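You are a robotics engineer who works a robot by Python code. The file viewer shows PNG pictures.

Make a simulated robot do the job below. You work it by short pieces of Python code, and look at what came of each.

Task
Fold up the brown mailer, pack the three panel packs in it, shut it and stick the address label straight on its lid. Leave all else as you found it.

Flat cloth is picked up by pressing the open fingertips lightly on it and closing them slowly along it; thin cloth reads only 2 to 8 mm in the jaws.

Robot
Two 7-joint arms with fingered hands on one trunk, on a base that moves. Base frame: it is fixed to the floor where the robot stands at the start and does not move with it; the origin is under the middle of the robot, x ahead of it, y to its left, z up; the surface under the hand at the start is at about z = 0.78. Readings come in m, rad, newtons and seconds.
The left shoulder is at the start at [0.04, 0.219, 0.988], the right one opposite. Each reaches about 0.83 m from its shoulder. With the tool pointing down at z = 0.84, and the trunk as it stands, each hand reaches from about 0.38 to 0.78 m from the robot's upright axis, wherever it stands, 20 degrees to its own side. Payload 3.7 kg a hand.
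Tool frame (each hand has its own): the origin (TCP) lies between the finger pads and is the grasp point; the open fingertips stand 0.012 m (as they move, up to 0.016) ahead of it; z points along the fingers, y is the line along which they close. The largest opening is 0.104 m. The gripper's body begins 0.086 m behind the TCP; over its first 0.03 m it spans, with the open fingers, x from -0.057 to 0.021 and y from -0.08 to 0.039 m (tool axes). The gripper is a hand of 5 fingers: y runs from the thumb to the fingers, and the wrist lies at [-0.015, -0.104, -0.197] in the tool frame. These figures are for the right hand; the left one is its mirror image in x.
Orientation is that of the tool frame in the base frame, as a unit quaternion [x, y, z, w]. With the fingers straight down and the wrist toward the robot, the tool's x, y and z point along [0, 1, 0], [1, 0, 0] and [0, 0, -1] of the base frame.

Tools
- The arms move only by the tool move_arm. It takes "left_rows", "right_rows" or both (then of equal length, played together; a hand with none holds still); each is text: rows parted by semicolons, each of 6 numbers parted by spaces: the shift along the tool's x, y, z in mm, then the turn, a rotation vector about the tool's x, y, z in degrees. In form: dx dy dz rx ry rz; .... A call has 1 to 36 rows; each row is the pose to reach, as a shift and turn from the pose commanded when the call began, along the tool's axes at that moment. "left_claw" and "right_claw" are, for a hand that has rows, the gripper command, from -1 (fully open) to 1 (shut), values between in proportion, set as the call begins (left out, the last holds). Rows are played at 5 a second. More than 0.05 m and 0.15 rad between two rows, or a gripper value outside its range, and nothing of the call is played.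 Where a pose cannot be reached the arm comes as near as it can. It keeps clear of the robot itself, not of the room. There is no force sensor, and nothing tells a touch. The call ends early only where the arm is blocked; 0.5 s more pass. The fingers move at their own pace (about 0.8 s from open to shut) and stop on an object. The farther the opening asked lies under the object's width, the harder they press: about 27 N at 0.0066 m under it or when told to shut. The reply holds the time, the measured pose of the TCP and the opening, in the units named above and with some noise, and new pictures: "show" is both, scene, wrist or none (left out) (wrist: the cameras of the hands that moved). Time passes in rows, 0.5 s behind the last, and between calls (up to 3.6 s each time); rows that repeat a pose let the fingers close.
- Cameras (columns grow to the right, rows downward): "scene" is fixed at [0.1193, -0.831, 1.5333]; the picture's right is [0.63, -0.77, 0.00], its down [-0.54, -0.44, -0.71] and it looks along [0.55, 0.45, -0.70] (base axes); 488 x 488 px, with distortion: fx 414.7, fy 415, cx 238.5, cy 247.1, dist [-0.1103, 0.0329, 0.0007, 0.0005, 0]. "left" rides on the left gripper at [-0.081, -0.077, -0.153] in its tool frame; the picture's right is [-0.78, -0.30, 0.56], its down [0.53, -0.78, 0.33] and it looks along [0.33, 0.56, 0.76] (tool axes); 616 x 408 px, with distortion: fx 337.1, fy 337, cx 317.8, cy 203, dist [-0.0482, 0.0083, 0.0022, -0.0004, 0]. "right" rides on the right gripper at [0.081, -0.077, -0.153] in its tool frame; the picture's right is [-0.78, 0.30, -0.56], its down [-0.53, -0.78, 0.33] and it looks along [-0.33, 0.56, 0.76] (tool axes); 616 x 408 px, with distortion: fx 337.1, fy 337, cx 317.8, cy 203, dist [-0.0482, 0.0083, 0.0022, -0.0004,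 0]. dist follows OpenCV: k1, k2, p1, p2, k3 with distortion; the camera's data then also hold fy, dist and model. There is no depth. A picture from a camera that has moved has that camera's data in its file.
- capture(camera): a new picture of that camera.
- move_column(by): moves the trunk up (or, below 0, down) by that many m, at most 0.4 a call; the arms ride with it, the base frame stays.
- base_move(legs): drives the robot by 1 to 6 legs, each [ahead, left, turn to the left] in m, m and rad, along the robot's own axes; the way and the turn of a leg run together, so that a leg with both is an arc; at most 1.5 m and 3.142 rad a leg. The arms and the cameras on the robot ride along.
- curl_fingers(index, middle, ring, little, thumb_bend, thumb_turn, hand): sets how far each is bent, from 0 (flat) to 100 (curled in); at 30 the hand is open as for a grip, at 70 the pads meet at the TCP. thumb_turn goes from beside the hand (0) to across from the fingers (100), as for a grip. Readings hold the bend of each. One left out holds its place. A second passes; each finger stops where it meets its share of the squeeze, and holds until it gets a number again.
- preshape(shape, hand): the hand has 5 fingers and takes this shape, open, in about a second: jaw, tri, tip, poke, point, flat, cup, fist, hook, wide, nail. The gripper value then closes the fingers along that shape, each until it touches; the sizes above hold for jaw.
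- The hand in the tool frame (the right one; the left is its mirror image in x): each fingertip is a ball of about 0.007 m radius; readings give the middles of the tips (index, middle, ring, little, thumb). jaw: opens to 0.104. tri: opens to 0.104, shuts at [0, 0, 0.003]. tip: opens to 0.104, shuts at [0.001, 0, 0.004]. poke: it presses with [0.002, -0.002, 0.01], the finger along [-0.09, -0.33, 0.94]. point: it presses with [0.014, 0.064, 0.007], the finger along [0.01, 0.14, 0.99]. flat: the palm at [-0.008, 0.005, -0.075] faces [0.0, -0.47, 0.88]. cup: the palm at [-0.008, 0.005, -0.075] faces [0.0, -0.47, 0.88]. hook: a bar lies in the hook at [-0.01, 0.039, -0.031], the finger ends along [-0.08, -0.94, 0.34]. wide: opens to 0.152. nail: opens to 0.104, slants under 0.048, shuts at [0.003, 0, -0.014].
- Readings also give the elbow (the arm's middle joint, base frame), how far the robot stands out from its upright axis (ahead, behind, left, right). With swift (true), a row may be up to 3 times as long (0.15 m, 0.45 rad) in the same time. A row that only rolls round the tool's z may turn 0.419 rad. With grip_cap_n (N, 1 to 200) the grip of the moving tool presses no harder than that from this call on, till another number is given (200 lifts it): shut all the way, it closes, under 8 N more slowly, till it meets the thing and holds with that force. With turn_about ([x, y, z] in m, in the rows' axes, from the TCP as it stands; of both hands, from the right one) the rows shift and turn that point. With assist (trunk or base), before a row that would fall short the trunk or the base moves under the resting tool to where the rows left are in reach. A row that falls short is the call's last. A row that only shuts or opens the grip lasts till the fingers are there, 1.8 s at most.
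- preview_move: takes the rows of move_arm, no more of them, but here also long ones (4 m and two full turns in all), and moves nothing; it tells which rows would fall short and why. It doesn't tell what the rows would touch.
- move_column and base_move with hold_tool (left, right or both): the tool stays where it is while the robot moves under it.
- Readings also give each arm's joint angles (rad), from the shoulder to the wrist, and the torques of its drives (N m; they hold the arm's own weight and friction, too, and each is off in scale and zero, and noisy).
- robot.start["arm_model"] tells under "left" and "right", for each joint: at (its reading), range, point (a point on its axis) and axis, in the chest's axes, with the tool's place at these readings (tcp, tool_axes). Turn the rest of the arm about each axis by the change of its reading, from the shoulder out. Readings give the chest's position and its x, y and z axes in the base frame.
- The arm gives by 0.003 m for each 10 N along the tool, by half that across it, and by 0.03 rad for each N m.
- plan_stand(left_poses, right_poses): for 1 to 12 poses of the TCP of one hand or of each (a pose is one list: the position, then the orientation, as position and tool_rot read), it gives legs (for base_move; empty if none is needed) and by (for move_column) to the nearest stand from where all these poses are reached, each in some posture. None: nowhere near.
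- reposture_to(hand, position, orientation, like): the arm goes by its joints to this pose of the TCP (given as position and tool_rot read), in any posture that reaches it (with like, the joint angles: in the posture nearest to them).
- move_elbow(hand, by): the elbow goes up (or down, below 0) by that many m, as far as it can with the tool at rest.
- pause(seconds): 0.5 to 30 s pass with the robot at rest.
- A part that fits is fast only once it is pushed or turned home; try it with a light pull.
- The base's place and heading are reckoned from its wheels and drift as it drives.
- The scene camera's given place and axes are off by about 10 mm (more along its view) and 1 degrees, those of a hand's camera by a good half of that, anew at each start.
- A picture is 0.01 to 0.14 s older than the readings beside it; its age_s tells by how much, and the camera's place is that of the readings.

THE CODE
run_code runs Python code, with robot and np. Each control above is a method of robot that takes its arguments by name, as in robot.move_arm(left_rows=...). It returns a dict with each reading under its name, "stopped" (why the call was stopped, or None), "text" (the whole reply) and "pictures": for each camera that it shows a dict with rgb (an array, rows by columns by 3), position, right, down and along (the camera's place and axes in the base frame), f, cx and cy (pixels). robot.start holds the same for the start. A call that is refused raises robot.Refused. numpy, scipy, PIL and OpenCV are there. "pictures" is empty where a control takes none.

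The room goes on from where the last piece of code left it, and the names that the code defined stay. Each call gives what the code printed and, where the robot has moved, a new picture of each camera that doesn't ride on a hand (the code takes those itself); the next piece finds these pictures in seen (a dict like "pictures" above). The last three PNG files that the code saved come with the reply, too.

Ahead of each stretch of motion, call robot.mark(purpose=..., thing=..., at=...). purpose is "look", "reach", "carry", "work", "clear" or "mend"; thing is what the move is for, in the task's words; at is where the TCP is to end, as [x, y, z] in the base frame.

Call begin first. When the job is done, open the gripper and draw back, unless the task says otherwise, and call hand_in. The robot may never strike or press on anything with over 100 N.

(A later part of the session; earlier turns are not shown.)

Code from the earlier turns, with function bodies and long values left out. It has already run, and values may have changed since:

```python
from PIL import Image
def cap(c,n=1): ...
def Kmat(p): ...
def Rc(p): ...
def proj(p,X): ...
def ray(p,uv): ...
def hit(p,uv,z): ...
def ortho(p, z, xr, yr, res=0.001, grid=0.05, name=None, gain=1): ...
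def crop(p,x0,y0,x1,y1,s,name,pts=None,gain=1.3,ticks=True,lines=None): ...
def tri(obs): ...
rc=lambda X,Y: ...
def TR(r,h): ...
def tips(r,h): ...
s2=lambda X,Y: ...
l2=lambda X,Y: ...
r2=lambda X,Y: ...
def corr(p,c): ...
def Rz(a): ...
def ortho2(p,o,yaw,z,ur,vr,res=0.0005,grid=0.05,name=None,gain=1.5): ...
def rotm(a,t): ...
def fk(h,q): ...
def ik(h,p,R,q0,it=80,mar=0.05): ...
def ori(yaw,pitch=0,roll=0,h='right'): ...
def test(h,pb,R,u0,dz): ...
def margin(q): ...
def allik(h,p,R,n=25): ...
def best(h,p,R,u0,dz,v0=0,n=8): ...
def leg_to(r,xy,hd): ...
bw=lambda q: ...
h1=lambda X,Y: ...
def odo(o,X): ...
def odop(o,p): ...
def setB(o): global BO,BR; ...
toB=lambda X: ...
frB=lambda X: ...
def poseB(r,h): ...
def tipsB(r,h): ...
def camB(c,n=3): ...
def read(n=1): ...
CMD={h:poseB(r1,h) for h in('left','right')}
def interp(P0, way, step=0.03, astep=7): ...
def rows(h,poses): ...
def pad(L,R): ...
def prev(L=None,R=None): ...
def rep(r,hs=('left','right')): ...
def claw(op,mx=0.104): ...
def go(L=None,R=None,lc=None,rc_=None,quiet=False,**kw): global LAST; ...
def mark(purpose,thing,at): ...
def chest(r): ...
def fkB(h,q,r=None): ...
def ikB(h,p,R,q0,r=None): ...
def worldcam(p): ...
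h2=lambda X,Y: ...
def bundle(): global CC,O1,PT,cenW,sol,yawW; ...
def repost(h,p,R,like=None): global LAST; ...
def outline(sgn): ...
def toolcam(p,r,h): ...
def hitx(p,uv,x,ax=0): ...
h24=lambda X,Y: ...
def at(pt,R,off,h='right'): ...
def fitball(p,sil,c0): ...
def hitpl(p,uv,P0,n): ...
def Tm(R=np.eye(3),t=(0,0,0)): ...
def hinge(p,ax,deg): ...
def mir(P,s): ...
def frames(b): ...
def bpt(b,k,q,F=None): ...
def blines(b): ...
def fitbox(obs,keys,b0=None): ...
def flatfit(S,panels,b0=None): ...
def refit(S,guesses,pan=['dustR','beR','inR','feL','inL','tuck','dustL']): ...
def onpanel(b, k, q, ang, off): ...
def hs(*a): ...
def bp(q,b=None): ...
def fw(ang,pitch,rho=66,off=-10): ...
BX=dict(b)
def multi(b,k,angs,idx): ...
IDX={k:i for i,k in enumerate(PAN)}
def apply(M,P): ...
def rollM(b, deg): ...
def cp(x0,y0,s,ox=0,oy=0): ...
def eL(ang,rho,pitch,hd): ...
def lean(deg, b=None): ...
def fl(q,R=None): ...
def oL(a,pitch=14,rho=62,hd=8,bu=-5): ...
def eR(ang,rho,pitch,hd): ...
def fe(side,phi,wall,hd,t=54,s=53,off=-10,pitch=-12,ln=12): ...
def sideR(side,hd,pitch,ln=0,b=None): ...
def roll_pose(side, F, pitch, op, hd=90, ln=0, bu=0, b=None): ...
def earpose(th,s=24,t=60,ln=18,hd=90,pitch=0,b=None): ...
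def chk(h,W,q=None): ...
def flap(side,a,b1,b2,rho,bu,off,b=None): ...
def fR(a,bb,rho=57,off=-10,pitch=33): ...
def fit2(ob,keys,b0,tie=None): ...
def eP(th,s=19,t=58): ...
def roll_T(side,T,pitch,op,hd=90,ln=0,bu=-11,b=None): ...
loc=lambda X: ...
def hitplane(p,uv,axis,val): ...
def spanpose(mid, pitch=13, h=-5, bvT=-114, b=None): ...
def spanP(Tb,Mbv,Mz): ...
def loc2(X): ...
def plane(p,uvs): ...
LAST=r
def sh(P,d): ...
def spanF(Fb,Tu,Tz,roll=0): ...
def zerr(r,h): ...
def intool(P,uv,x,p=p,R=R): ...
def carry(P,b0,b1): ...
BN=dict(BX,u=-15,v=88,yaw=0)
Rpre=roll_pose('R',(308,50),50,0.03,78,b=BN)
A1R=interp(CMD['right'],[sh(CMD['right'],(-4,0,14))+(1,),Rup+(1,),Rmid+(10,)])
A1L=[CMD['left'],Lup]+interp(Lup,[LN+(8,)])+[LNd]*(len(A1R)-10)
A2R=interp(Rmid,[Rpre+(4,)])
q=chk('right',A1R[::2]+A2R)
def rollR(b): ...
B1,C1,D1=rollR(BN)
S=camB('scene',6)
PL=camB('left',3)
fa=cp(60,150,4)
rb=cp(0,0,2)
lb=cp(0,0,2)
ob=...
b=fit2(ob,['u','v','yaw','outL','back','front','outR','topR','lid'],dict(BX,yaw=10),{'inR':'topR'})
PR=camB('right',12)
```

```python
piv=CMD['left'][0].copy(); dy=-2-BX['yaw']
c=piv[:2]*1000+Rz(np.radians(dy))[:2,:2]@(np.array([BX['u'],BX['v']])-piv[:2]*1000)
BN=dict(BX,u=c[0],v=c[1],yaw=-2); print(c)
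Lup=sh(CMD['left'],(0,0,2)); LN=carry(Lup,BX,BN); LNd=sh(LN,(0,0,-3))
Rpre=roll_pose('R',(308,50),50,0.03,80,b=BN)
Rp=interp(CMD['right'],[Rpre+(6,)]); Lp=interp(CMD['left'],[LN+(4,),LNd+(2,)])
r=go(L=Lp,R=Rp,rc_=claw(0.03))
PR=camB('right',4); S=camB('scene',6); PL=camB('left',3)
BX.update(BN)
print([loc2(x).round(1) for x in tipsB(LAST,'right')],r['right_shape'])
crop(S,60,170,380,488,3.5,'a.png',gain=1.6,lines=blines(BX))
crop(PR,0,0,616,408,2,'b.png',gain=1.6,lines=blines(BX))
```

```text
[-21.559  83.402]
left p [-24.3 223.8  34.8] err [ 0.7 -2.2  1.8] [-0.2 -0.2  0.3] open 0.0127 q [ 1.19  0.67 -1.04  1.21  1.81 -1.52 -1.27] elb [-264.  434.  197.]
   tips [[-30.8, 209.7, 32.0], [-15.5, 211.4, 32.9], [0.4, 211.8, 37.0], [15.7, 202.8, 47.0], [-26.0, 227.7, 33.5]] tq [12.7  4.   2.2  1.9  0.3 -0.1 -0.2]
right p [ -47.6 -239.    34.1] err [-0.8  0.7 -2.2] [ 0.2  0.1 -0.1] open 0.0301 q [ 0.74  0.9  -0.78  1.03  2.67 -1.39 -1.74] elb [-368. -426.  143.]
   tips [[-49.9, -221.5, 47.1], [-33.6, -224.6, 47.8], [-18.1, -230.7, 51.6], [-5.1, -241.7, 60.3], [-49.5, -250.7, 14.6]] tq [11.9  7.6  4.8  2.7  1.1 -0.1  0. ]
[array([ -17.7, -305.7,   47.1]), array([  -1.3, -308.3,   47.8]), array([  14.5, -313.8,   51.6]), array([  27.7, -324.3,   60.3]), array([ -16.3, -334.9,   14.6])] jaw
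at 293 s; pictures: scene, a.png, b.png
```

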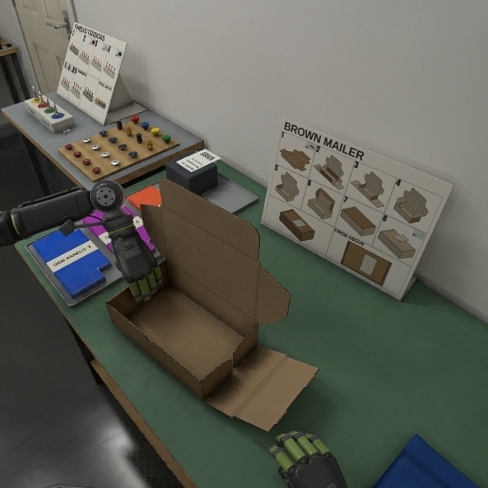

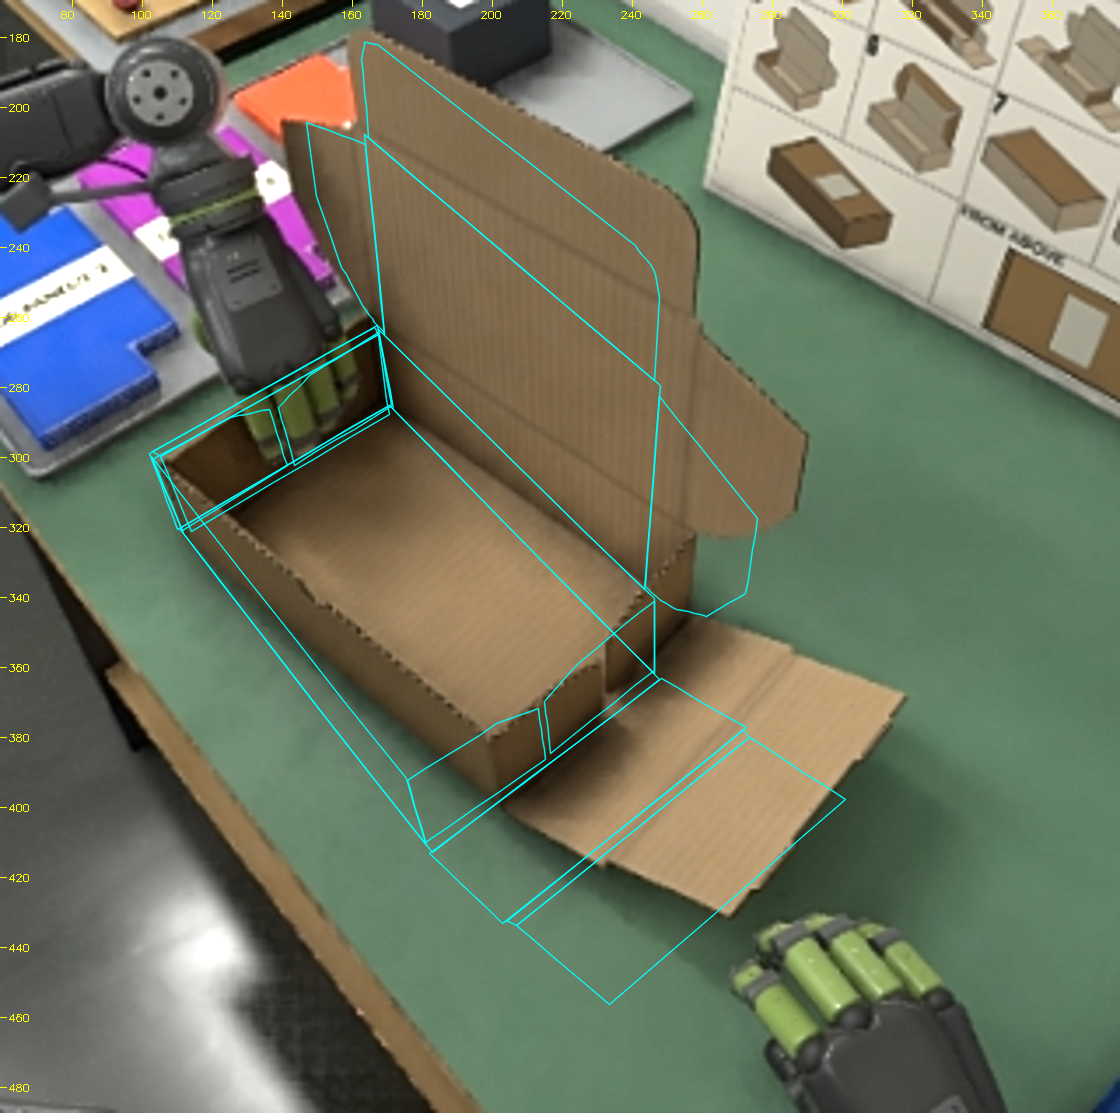

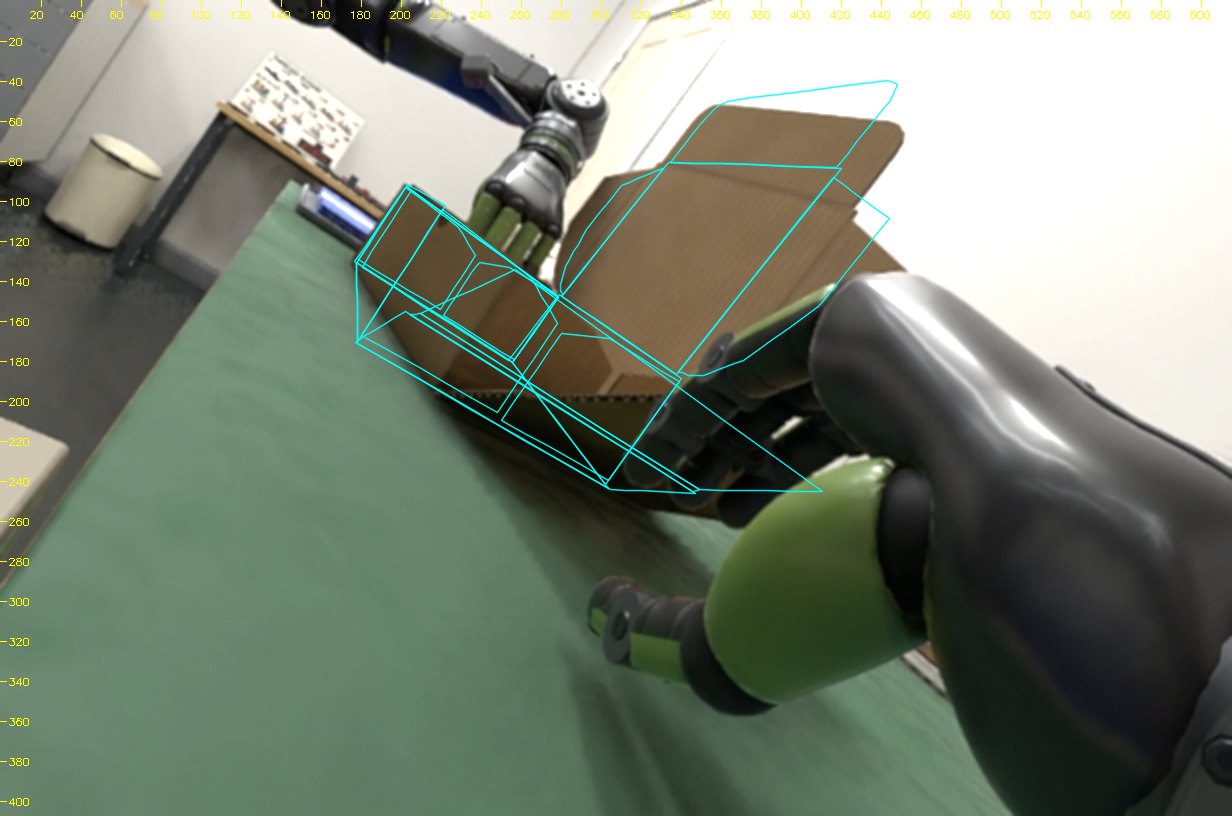

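```python
fa=cp(60,170,3.5)
ob=[(S,'dustR',(286,-196,0),fa(807,432)),(S,'inR',(75.5,-298,0),fa(906,696)),(S,'inR',(-75.5,-298,0),fa(731,914)),(S,'outR',(82,-215,0),fa(791,649)),(S,'outR',(-82,-215,0),fa(604,864)),(S,'front',(-158.5,-134,0),fa(492,739)),(S,'dustL',(286,196,0),fa(283,121)),(S,'back',(158.5,-134,0),fa(695,536))]
ob+=[(PR,'front',(-158.5,134,0),rb(408,186)),(PR,'front',(-80.5,-134,-2),rb(443,393)),(PR,'lid',(317,-126.5,0),rb(854,212))]
b=fit2(ob,['u','v','yaw','back','front','outR','lid'],dict(BX,u=2,v=86,yaw=7.5))
BX.update({k:float(b[k]) for k in ('u','v','yaw','back','front','outR','lid')})
print([loc2(x).round(1) for x in tipsB(LAST,'left')]); print([loc2(x).round(1) for x in tipsB(LAST,'right')])
crop(PR,160,20,480,300,4,'b.png',gain=2,lines=[blines(BX)[IDX[k]] for k in ('inR','outR','front','feR','beR')])
def rollR(b):
    B1=[roll_pose('R',F,50,0.03,72,bu=-15,b=b) for F in [(304,48),(289,46),(283,54),(277,64)]]
    C1=[roll_pose('R',F,p,0.06,hd,bu=bu,b=b) for F,p,hd,bu in [((263,77),50,72,-15),((251,88),50,73,-15),((229,101),49,75,-14),((201,114),48,78,-12),((172,125),47,82,-10),((142,130),45,86,-7),((126,130),44,88,-4),((112,124),43,90,-2),((102,114),43,90,0),((96,102),43,90,0)]]
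    D1=[roll_T('R',(152,48),27,0.052,90,b=b),roll_T('R',(152,44),8,0.05,90,b=b),roll_T('R',(153,38),0,0.036,90,b=b)]
    return B1,C1,D1
B1,C1,D1=rollR(BX)
prev(R=B1+C1+D1); q=chk('right',B1+C1+D1)
```

```text
{'u': 1.8, 'v': 85.4, 'yaw': 7.4, 'back': 90.5, 'front': 87.2, 'outR': 26.7, 'lid': -3.6} res [0.8, 0.5, 0.9, -0.5, 0.6, 0.4, 1.0, -0.8, -0.0, -0.5, -0.7, -0.3, -0.6, -0.9, -0.8, -0.5, 0.4, -0.3, -2.7, -0.6, 3.1, -0.8]
[array([-16.3, 127.4,  32. ]), array([ -0.9, 127.2,  32.9]), array([ 14.9, 125.5,  37. ]), array([ 28.8, 114.7,  47. ]), array([ -9.3, 144.7,  33.5])]
[array([ -90.6, -297.7,   47.1]), array([ -74.9, -302.9,   47.8]), array([ -60.2, -311. ,   51.6]), array([ -48.8, -323.5,   60.3]), array([ -94. , -326.8,   14.6])]
every row is in reach
right fingertips at the last pose, as now bent (base frame): [[0.432, -0.512, 0.821], [0.449, -0.51, 0.821], [0.465, -0.51, 0.825], [0.48, -0.508, 0.837], [0.437, -0.554, 0.822]]
[  12. -234.   34.] [ 1.02  0.63 -0.85  0.47  2.55 -1.64 -1.8 ] e 0.0001 m 0.31 elb [-282. -360.  157.]
[  10. -219.   32.] [ 0.98  0.65 -0.84  0.59  2.56 -1.56 -1.78] e 0.0001 m 0.30 elb [-292. -366.  149.]
[   9. -213.   40.] [ 0.96  0.68 -0.84  0.67  2.57 -1.52 -1.75] e 0.0001 m 0.29 elb [-297. -372.  149.]
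[   8. -207.   50.] [ 0.95  0.7  -0.83  0.74  2.57 -1.48 -1.71] e 0.0000 m 0.29 elb [-302. -378.  149.]
[   5. -202.   52.] [ 0.93  0.72 -0.83  0.8   2.58 -1.45 -1.7 ] e 0.0000 m 0.28 elb [-308. -382.  147.]
[   4. -191.   63.] [ 0.94  0.72 -0.83  0.85  2.58 -1.42 -1.67] e 0.0000 m 0.28 elb [-308. -384.  149.]
[   3. -170.   76.] [ 0.96  0.72 -0.85  0.92  2.56 -1.39 -1.62] e 0.0000 m 0.30 elb [-304. -382.  154.]
[   2. -143.   90.] [ 1.01  0.68 -0.88  0.95  2.53 -1.38 -1.57] e 0.0000 m 0.33 elb [-293. -374.  159.]
[   3. -115.  101.] [ 1.06  0.63 -0.91  0.93  2.51 -1.41 -1.54] e 0.0001 m 0.36 elb [-277. -359.  166.]
[  4. -87. 107.] [ 1.12  0.55 -0.95  0.89  2.47 -1.44 -1.52] e 0.0001 m 0.39 elb [-260. -339.  174.]
[  6. -71. 108.] [ 1.15  0.5  -0.97  0.84  2.45 -1.46 -1.52] e 0.0001 m 0.41 elb [-250. -325.  179.]
[  7. -58. 102.] [ 1.17  0.45 -0.99  0.78  2.44 -1.49 -1.54] e 0.0001 m 0.43 elb [-241. -310.  182.]
[  8. -47.  92.] [ 1.16  0.43 -0.99  0.77  2.43 -1.48 -1.56] e 0.0000 m 0.43 elb [-240. -303.  178.]
[  7. -41.  80.] [ 1.15  0.41 -0.99  0.76  2.42 -1.47 -1.58] e 0.0000 m 0.44 elb [-240. -298.  172.]
[  7. -39.  66.] [ 1.23  0.45 -1.13  0.9   2.26 -1.37 -1.44] e 0.0002 m 0.61 elb [-235. -307.  195.]
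[  6. -36.  52.] [ 1.36  0.42 -1.3   1.    2.05 -1.31 -1.24] e 0.0000 m 0.69 elb [-223. -298.  226.]
[  7. -43.  42.] [ 1.4   0.4  -1.38  1.01  1.96 -1.32 -1.18] e 0.0000 m 0.69 elb [-219. -291.  237.]
at 293 s; pictures: scene, b.png
```

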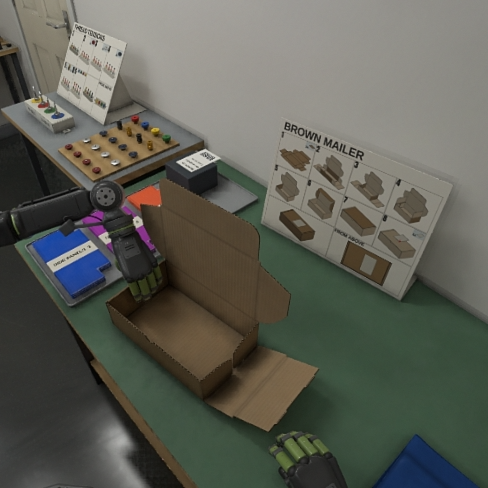

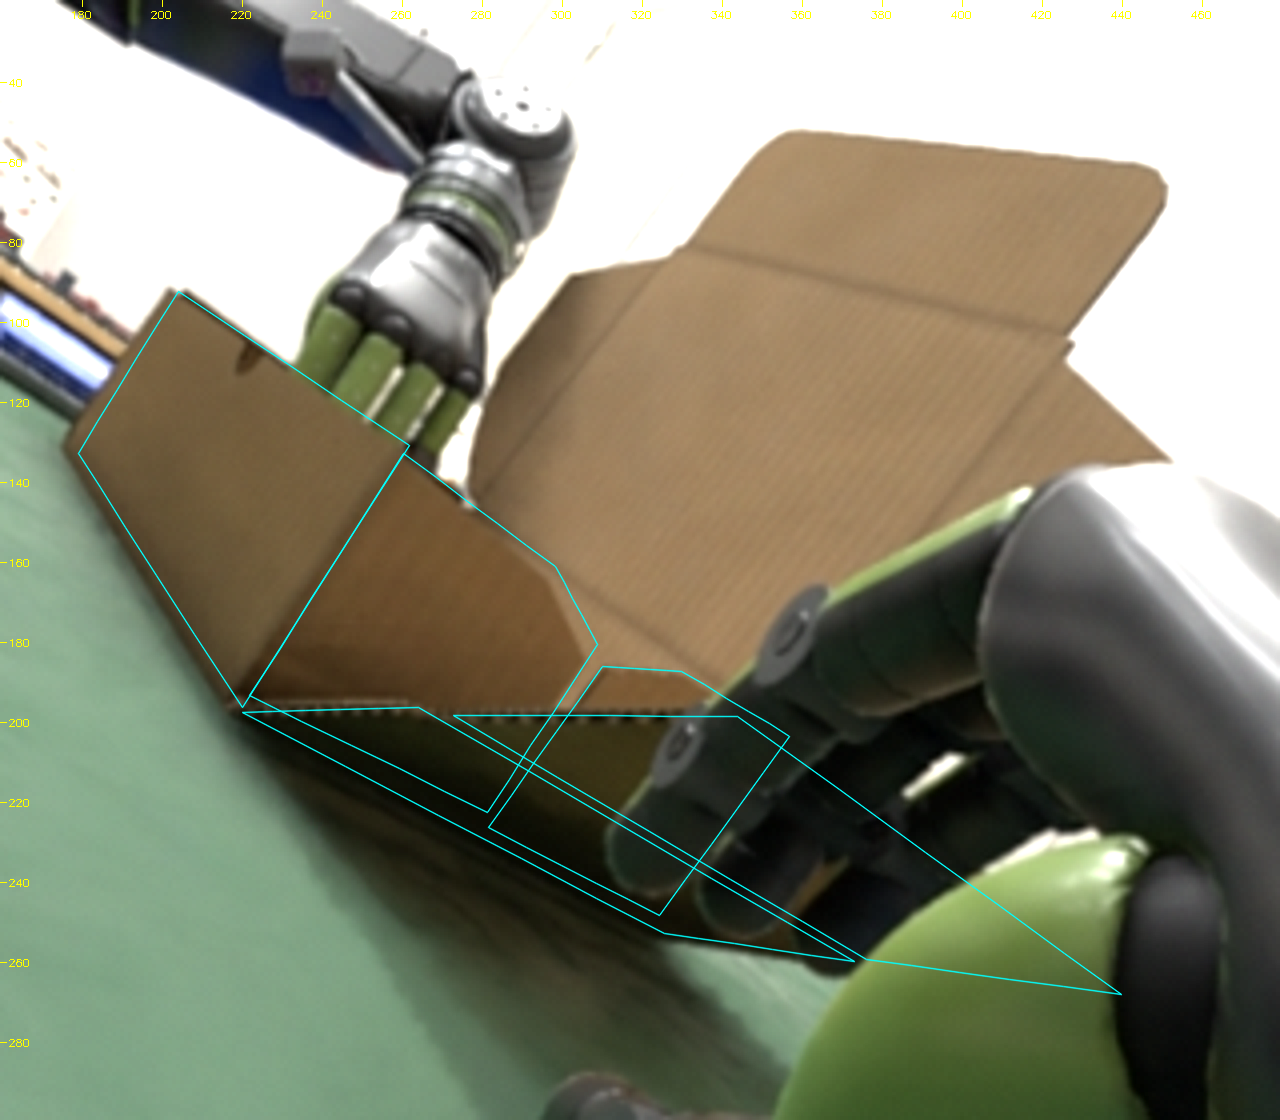

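```python
def rollR(b):
    B1=[roll_pose('R',F,50,0.03,72,bu=bu,b=b) for F,bu in [((298,48),-50),((289,47),-36),((283,56),-34),((277,66),-32)]]
    C1=[roll_pose('R',F,p,0.06,hd,bu=bu,b=b) for F,p,hd,bu in [((263,79),50,72,-30),((251,90),50,73,-27),((229,103),49,75,-23),((201,116),48,78,-18),((172,127),47,82,-13),((142,132),45,86,-8),((126,132),44,88,-4),((112,126),43,90,-2),((102,116),43,90,0),((96,104),43,90,0)]]
    D1=[roll_T('R',(152,48),27,0.052,90,b=b),roll_T('R',(152,44),8,0.05,90,b=b),roll_T('R',(153,38),0,0.036,90,b=b)]
    return B1,C1,D1
B1,C1,D1=rollR(BX)
mark('work','mailer right side wall',D1[-1][0])
r=go(R=B1)
PR=camB('right',4); S=camB('scene',4)
print([loc2(x).round(1) for x in tipsB(LAST,'right')])
b=dict(BX,outR=34)
Image.fromarray(hs(crop(S,170,300,360,488,4,None,gain=1.6,lines=[blines(b)[IDX[k]] for k in ('inR','outR')]),crop(PR,180,80,480,340,3,None,gain=2,lines=[blines(b)[IDX[k]] for k in ('inR','outR')]))).save('a.png')
```

```text
right p [  -8.7 -209.4   49.7] err [-0.1 -0.3 -2.6] [ 0.   0.4 -0.3] open 0.0307 q [ 0.83  0.74 -0.68  0.9   2.48 -1.44 -1.64] elb [-327. -388.  132.]
   tips [[-11.7, -191.1, 64.0], [5.0, -194.7, 63.3], [20.8, -200.4, 67.0], [33.9, -211.1, 75.6], [-11.4, -221.6, 30.3]] tq [13.6  5.8  4.7  3.1  1.4  0.   0.1]
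[array([ -48.8, -272.4,   64. ]), array([ -32.7, -278.2,   63.3]), array([ -17.8, -285.9,   67. ]), array([  -6.1, -298.1,   75.6]), array([ -52.4, -302.7,   30.3])]
at 295 s; pictures: scene, a.png
```

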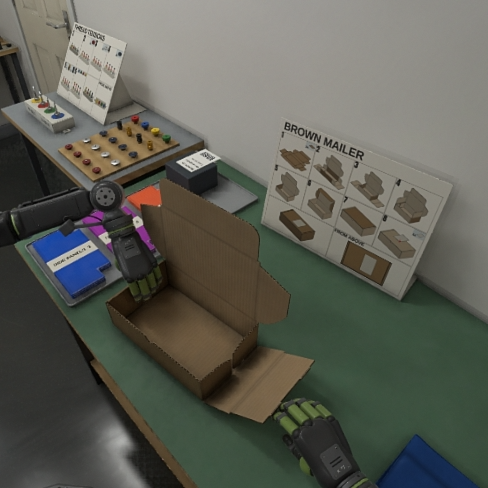

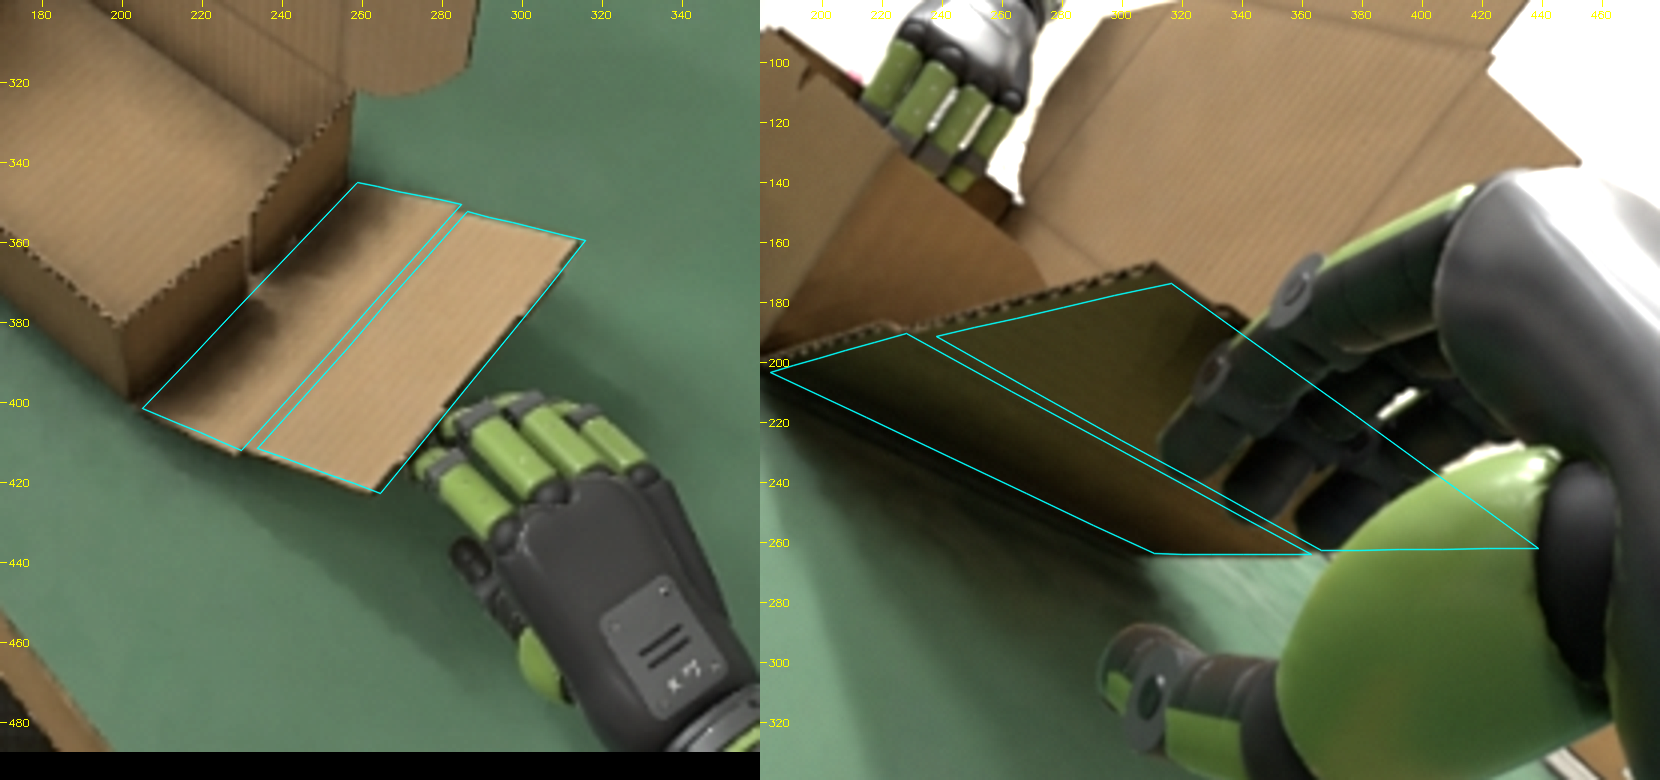

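```python
r=go(R=C1,rc_=claw(0.06)); rep(r,['left'])
PR=camB('right',4); S=camB('scene',4); PL=camB('left',3)
print([loc2(x).round(1) for x in tipsB(LAST,'right')])
b=dict(BX,outR=90,topR=55,inR=55)
Image.fromarray(hs(crop(S,90,240,360,488,4,None,gain=1.6,lines=[blines(b)[IDX[k]] for k in ('inR','outR','front')]),crop(PL,100,0,360,200,3,None,gain=1.6,lines=[blines(b)[IDX[k]] for k in ('inR','outR')]))).save('a.png')
crop(PR,0,0,616,408,2,'b.png',gain=1.6,lines=[blines(b)[IDX[k]] for k in ('inR','outR','front')])
```

```text
right p [  7.  -41.3  81.8] err [-0.1  0.1 -0.6] [ 0.5  0.3 -0.5] open 0.0595 q [ 1.09  0.39 -0.84  0.78  2.29 -1.49 -1.53] elb [-243. -294.  162.]
   tips [[-2.6, -13.1, 104.5], [14.3, -9.9, 106.1], [30.2, -11.1, 107.5], [46.7, -14.7, 117.8], [10.1, -66.3, 53.9]] tq [16.2  1.1  3.3  3.2  0.6  0.4  0. ]
left p [-24.  223.8  34.7] err [ 1.1 -2.2  1.7] [-0.3 -0.2  0.3] open 0.0121 q [ 1.19  0.67 -1.04  1.21  1.81 -1.52 -1.27] elb [-265.  434.  198.]
   tips [[-30.4, 209.7, 31.9], [-16.0, 209.9, 32.7], [1.4, 211.4, 36.3], [16.1, 202.9, 46.9], [-23.3, 227.8, 33.8]] tq [12.9  3.5  2.2  1.5  0.1  0.  -0.3]
[array([-17. , -97.1, 104.5]), array([  0.2, -96.1, 106.1]), array([ 15.8, -99.3, 107.5]), array([  31.7, -105. ,  117.8]), array([ -11.2, -151.5,   53.9])]
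at 297 s; pictures: scene, a.png, b.png
```

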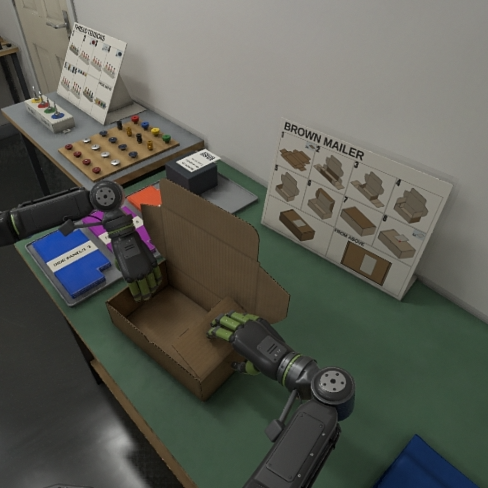

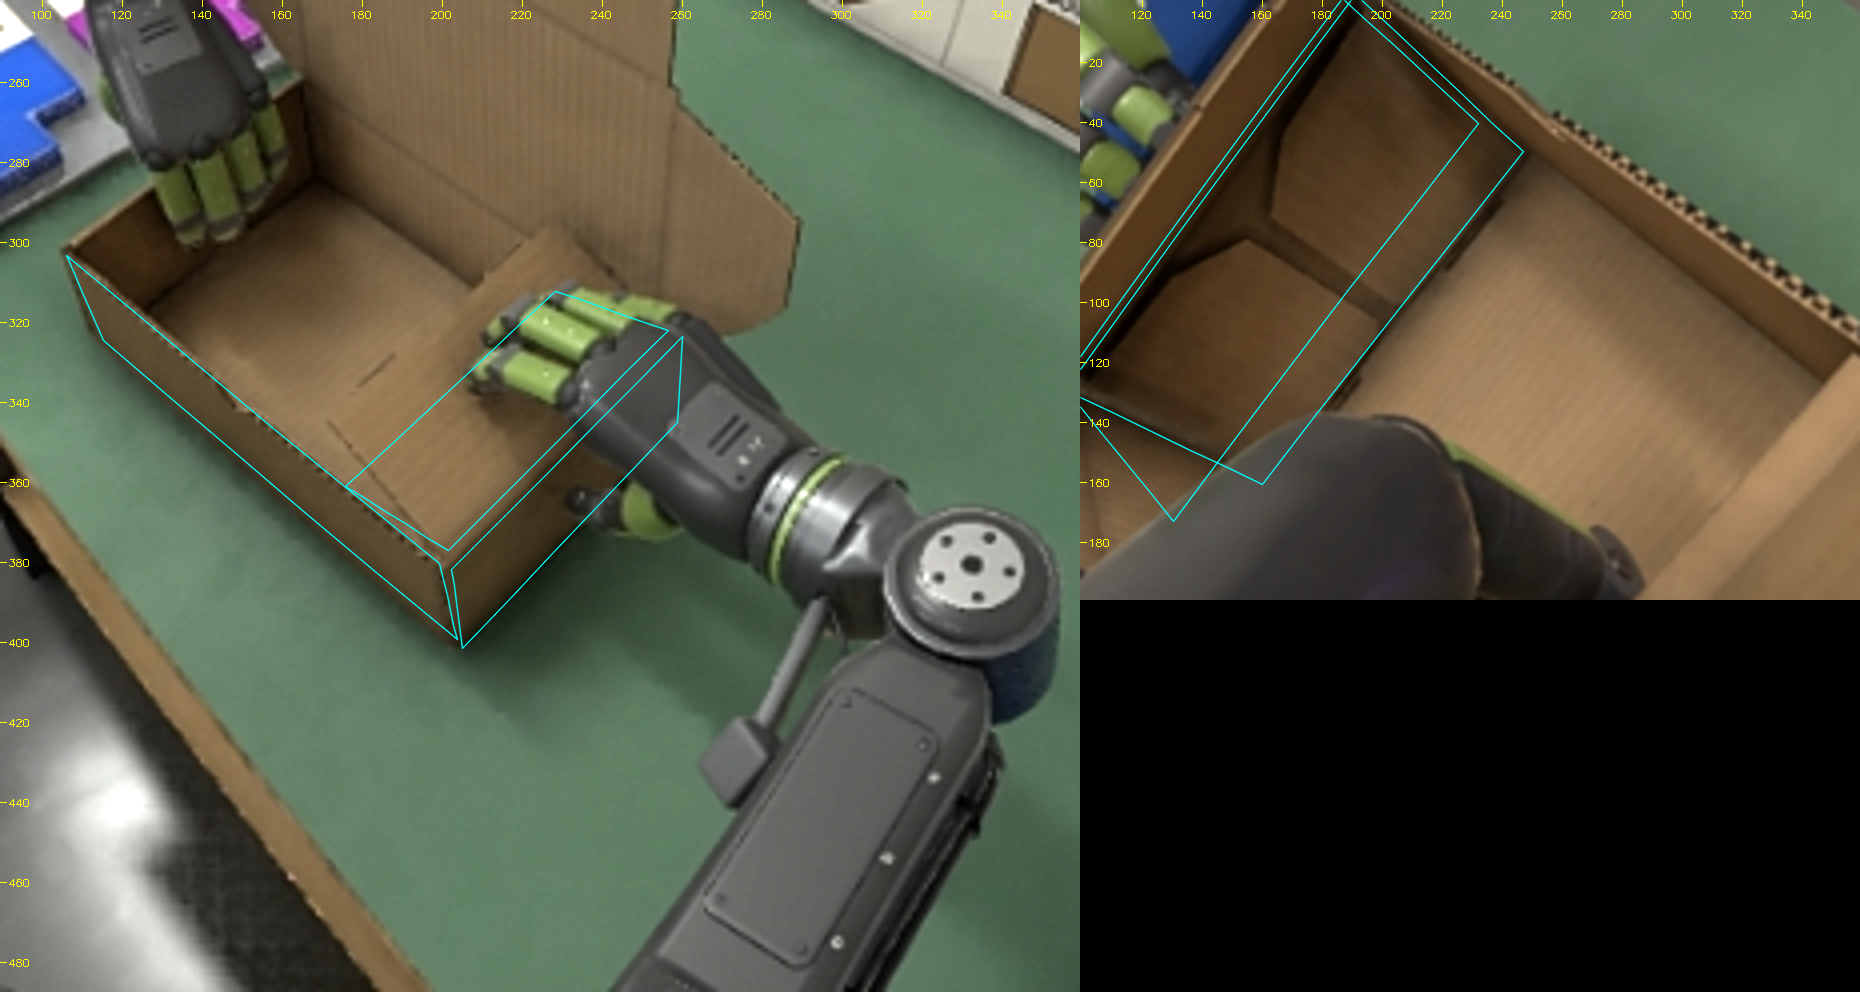

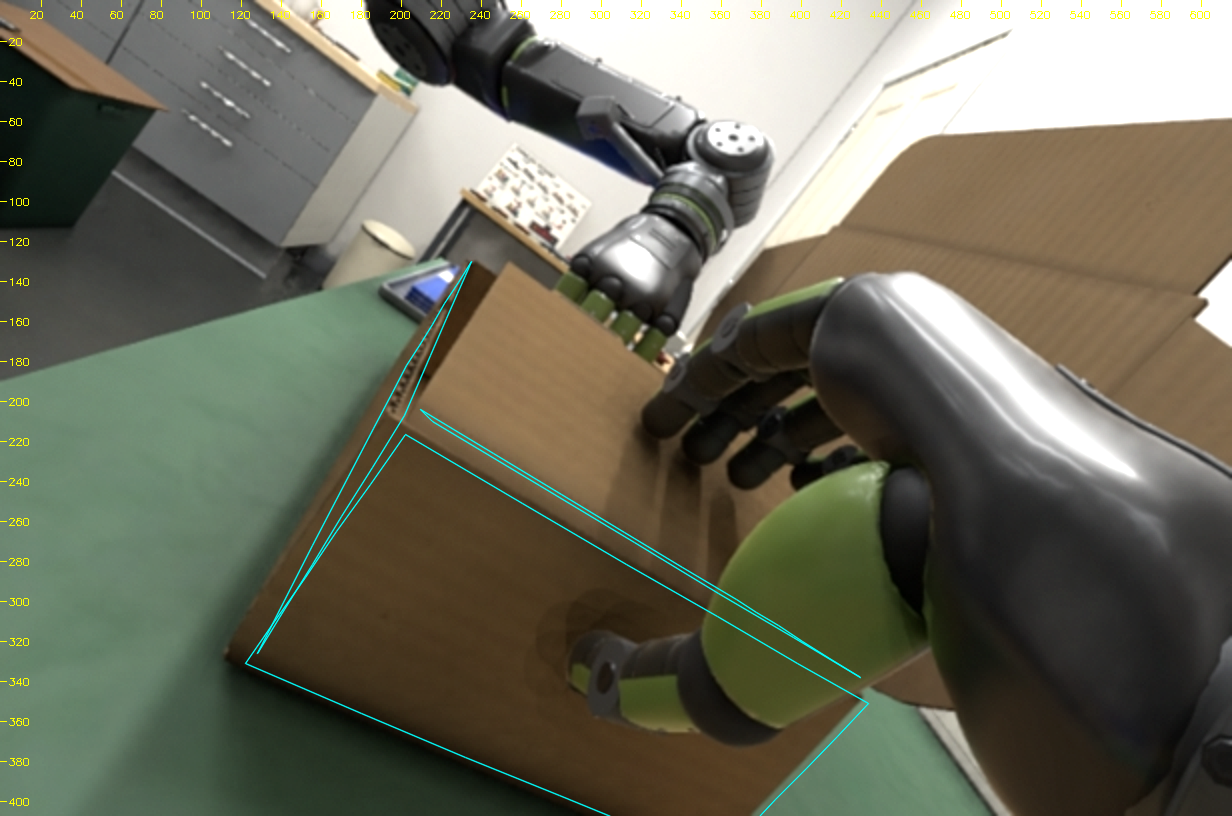

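```python
BX['u']-=2
W0=roll_T('R',(152,50),27,0.052,90); W1=roll_T('R',(153,45),8,0.052,90); W2=roll_T('R',(155,39),0,0.036,90); W3=roll_T('R',(154,39),0,0.022,90)
r=go(R=interp(CMD['right'],[W0+(3,)]),rc_=claw(0.052)); print([loc2(x).round(1) for x in tipsB(r,'right')])
if zerr(r,'right')[2]<3.5:
  r=go(R=interp(CMD['right'],[W1+(3,)])); print([loc2(x).round(1) for x in tipsB(r,'right')])
  if zerr(r,'right')[2]<3.5:
    r=go(R=interp(CMD['right'],[W2+(2,)]),rc_=claw(0.036)); print([loc2(x).round(1) for x in tipsB(r,'right')])
    if zerr(r,'right')[2]<3.5:
        r=go(R=interp(CMD['right'],[W3+(1,)]),rc_=claw(0.022)); print([loc2(x).round(1) for x in tipsB(r,'right')])
rep(r,['left'])
PR=camB('right',4); S=camB('scene',4); PL=camB('left',3)
Image.fromarray(hs(crop(S,90,240,330,440,4,None,gain=1.6),crop(PL,80,0,340,200,3.5,None,gain=1.8))).save('a.png')
crop(PR,0,0,616,408,2,'b.png',gain=1.6)
```

```text
right p [  7.  -39.9  67.4] err [ 2.2 -0.7 -0.7] [ 0.4  0.3 -0.7] open 0.0548 q [ 1.18  0.43 -0.99  0.92  2.14 -1.4  -1.39] elb [-241. -303.  181.]
   tips [[-2.5, -8.0, 80.1], [14.0, -7.9, 78.7], [30.6, -7.0, 83.4], [46.2, -8.6, 94.6], [10.4, -70.2, 48.2]] tq [16.   0.5  4.2  2.6  0.7  0.1  0. ]
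[array([-14.2, -92.3,  80.1]), array([  2.2, -94.4,  78.7]), array([ 18.8, -95.6,  83.4]), array([ 34. , -99.1,  94.6]), array([  -9.4, -155.6,   48.2])]
right p [  5.9 -36.   54.3] err [ 1.5 -0.2  1.3] [ 0.4  0.  -0.6] open 0.0525 q [ 1.28  0.41 -1.14  1.02  1.91 -1.37 -1.2 ] elb [-230. -296.  209.]
   tips [[-4.0, -3.9, 54.9], [12.8, -0.7, 54.8], [28.9, 0.5, 59.8], [44.0, 2.8, 71.5], [10.6, -69.3, 46.6]] tq [15.4  1.   4.1  1.4  0.1  0.4 -0. ]
[array([-15.1, -88.1,  54.9]), array([  1.9, -87. ,  54.8]), array([ 18.1, -87.9,  59.8]), array([ 33.2, -87.6,  71.5]), array([  -9.1, -154.8,   46.6])]
right p [  7.  -43.2  42.2] err [ 1.4  1.8 -0.3] [ 0.2  0.1 -0.4] open 0.0452 q [ 1.32  0.39 -1.21  1.04  1.82 -1.38 -1.14] elb [-222. -290.  217.]
   tips [[-3.0, -11.9, 38.4], [13.5, -9.1, 38.4], [29.9, -10.8, 42.0], [45.8, -8.3, 54.3], [10.2, -68.6, 39.7]] tq [16.5  0.8  4.4  1.   0.1 -0.1 -0. ]
[array([-15.2, -96.2,  38.4]), array([  1.5, -95.5,  38.4]), array([ 17.6, -99.3,  42. ]), array([ 33.7, -98.8,  54.3]), array([  -9.4, -154. ,   39.7])]
right p [  7.4 -49.4  40. ] err [ 1.1  1.5 -2.5] [ 0.1  0.2 -0.3] open 0.0371 q [ 1.31  0.4  -1.21  1.03  1.82 -1.39 -1.15] elb [-221. -295.  215.]
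   tips [[-2.0, -21.2, 36.8], [15.2, -18.1, 36.0], [30.4, -18.1, 40.3], [46.6, -17.8, 51.6], [9.8, -68.5, 37.9]] tq [18.4  2.   5.2  0.7  0.1  0.1  0. ]
[array([ -15.5, -105.5,   36.8]), array([   2. , -104.6,   36. ]), array([  17.2, -106.5,   40.3]), array([  33.2, -108.3,   51.6]), array([  -9.8, -153.9,   37.9])]
left p [-23.4 225.   34. ] err [ 1.7 -1.   1. ] [-0.5 -0.3  0.5] open 0.0121 q [ 1.19  0.67 -1.04  1.21  1.81 -1.52 -1.27] elb [-265.  434.  198.]
   tips [[-31.2, 210.8, 29.7], [-13.9, 212.2, 32.6], [2.2, 213.4, 36.1], [16.6, 204.2, 46.3], [-24.3, 230.2, 32.7]] tq [12.6  5.1  2.1  1.6  0.  -0.3 -0.2]
at 302 s; pictures: scene, a.png, b.png
```

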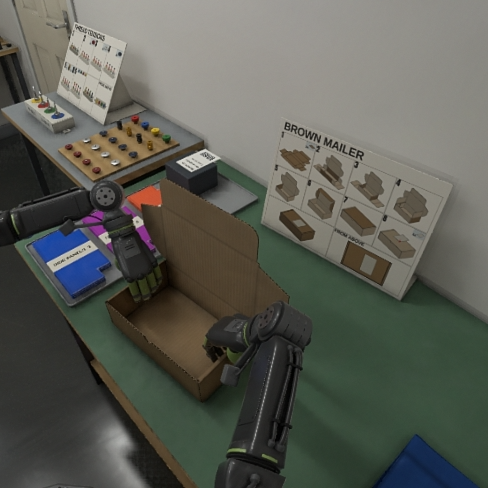

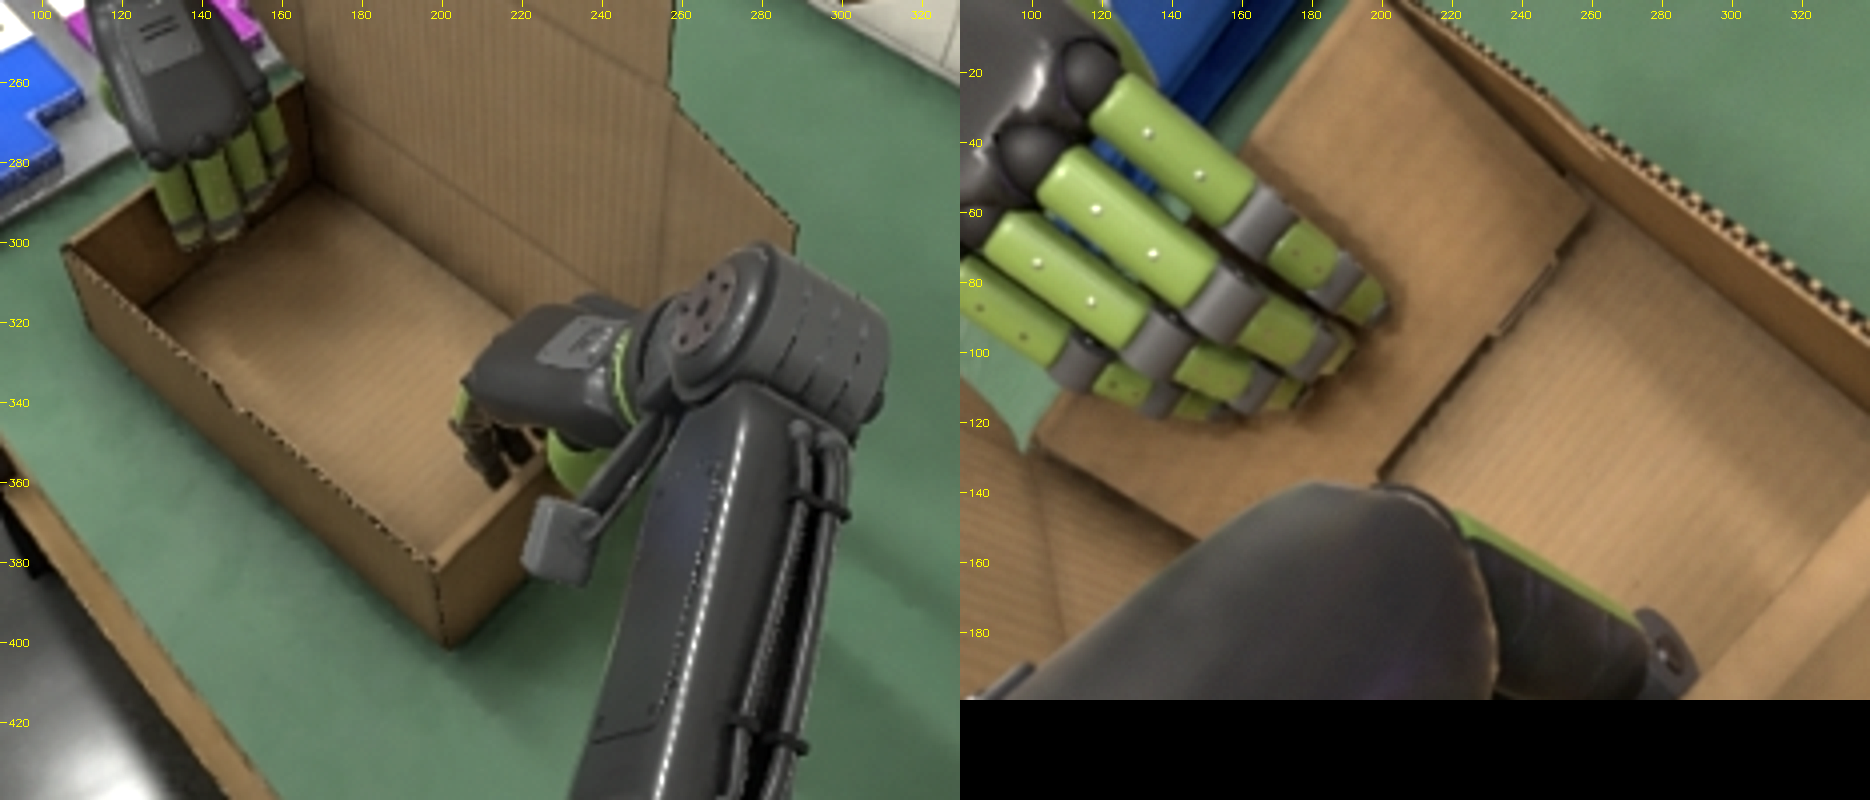

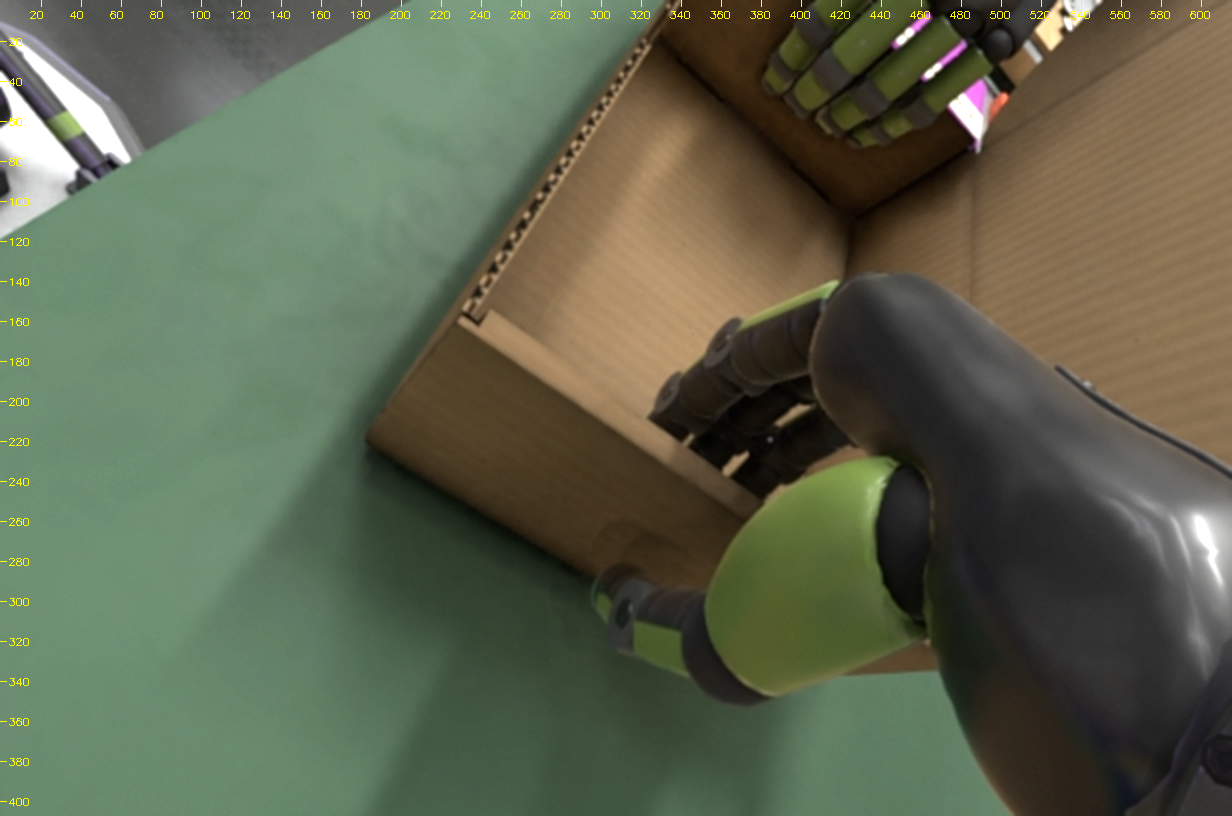

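```python
RR=sideR('R',90,0)
W4=(bp((-10,-138,42)),RR); W5=(bp((-10,-138,34)),RR)
r=go(R=[W4]*4,rc_=1); print([loc2(x).round(1) for x in tipsB(r,'right')]); rep(r,['left'])
PR=camB('right',6); PL=camB('left',6)
Image.fromarray(hs(crop(PR,300,0,500,160,5,None,gain=2.8),crop(PL,90,0,290,200,4.5,None,gain=1.8))).save('a.png')
```

```text
right p [  8.2 -50.5  41.5] err [ 0.6  2.3 -0.5] [ 0.2  0.3 -0.3] open 0.0248 q [ 1.31  0.39 -1.2   1.02  1.82 -1.4  -1.16] elb [-223. -296.  214.]
   tips [[-0.2, -29.7, 37.4], [16.2, -27.6, 37.6], [33.7, -25.9, 42.1], [48.1, -27.4, 53.7], [8.0, -59.4, 40.6]] tq [17.7  3.6  4.9  0.5 -0.4  0.1  0. ]
[array([ -14.7, -114.2,   37.4]), array([   1.8, -114.1,   37.6]), array([  19.3, -114.7,   42.1]), array([  33.5, -118. ,   53.7]), array([ -10.4, -144.6,   40.6])]
left p [-25.  224.3  35.6] err [ 0.1 -1.7  2.6] [-0.5 -0.3  0.5] open 0.0121 q [ 1.19  0.67 -1.04  1.21  1.82 -1.52 -1.27] elb [-262.  434.  199.]
   tips [[-32.9, 210.1, 31.3], [-17.5, 210.9, 32.9], [0.6, 212.7, 37.7], [15.0, 203.5, 47.9], [-25.9, 229.5, 34.3]] tq [12.7  6.3  2.1  1.5 -0.1 -0.4 -0.2]
at 304 s; pictures: scene, a.png
```

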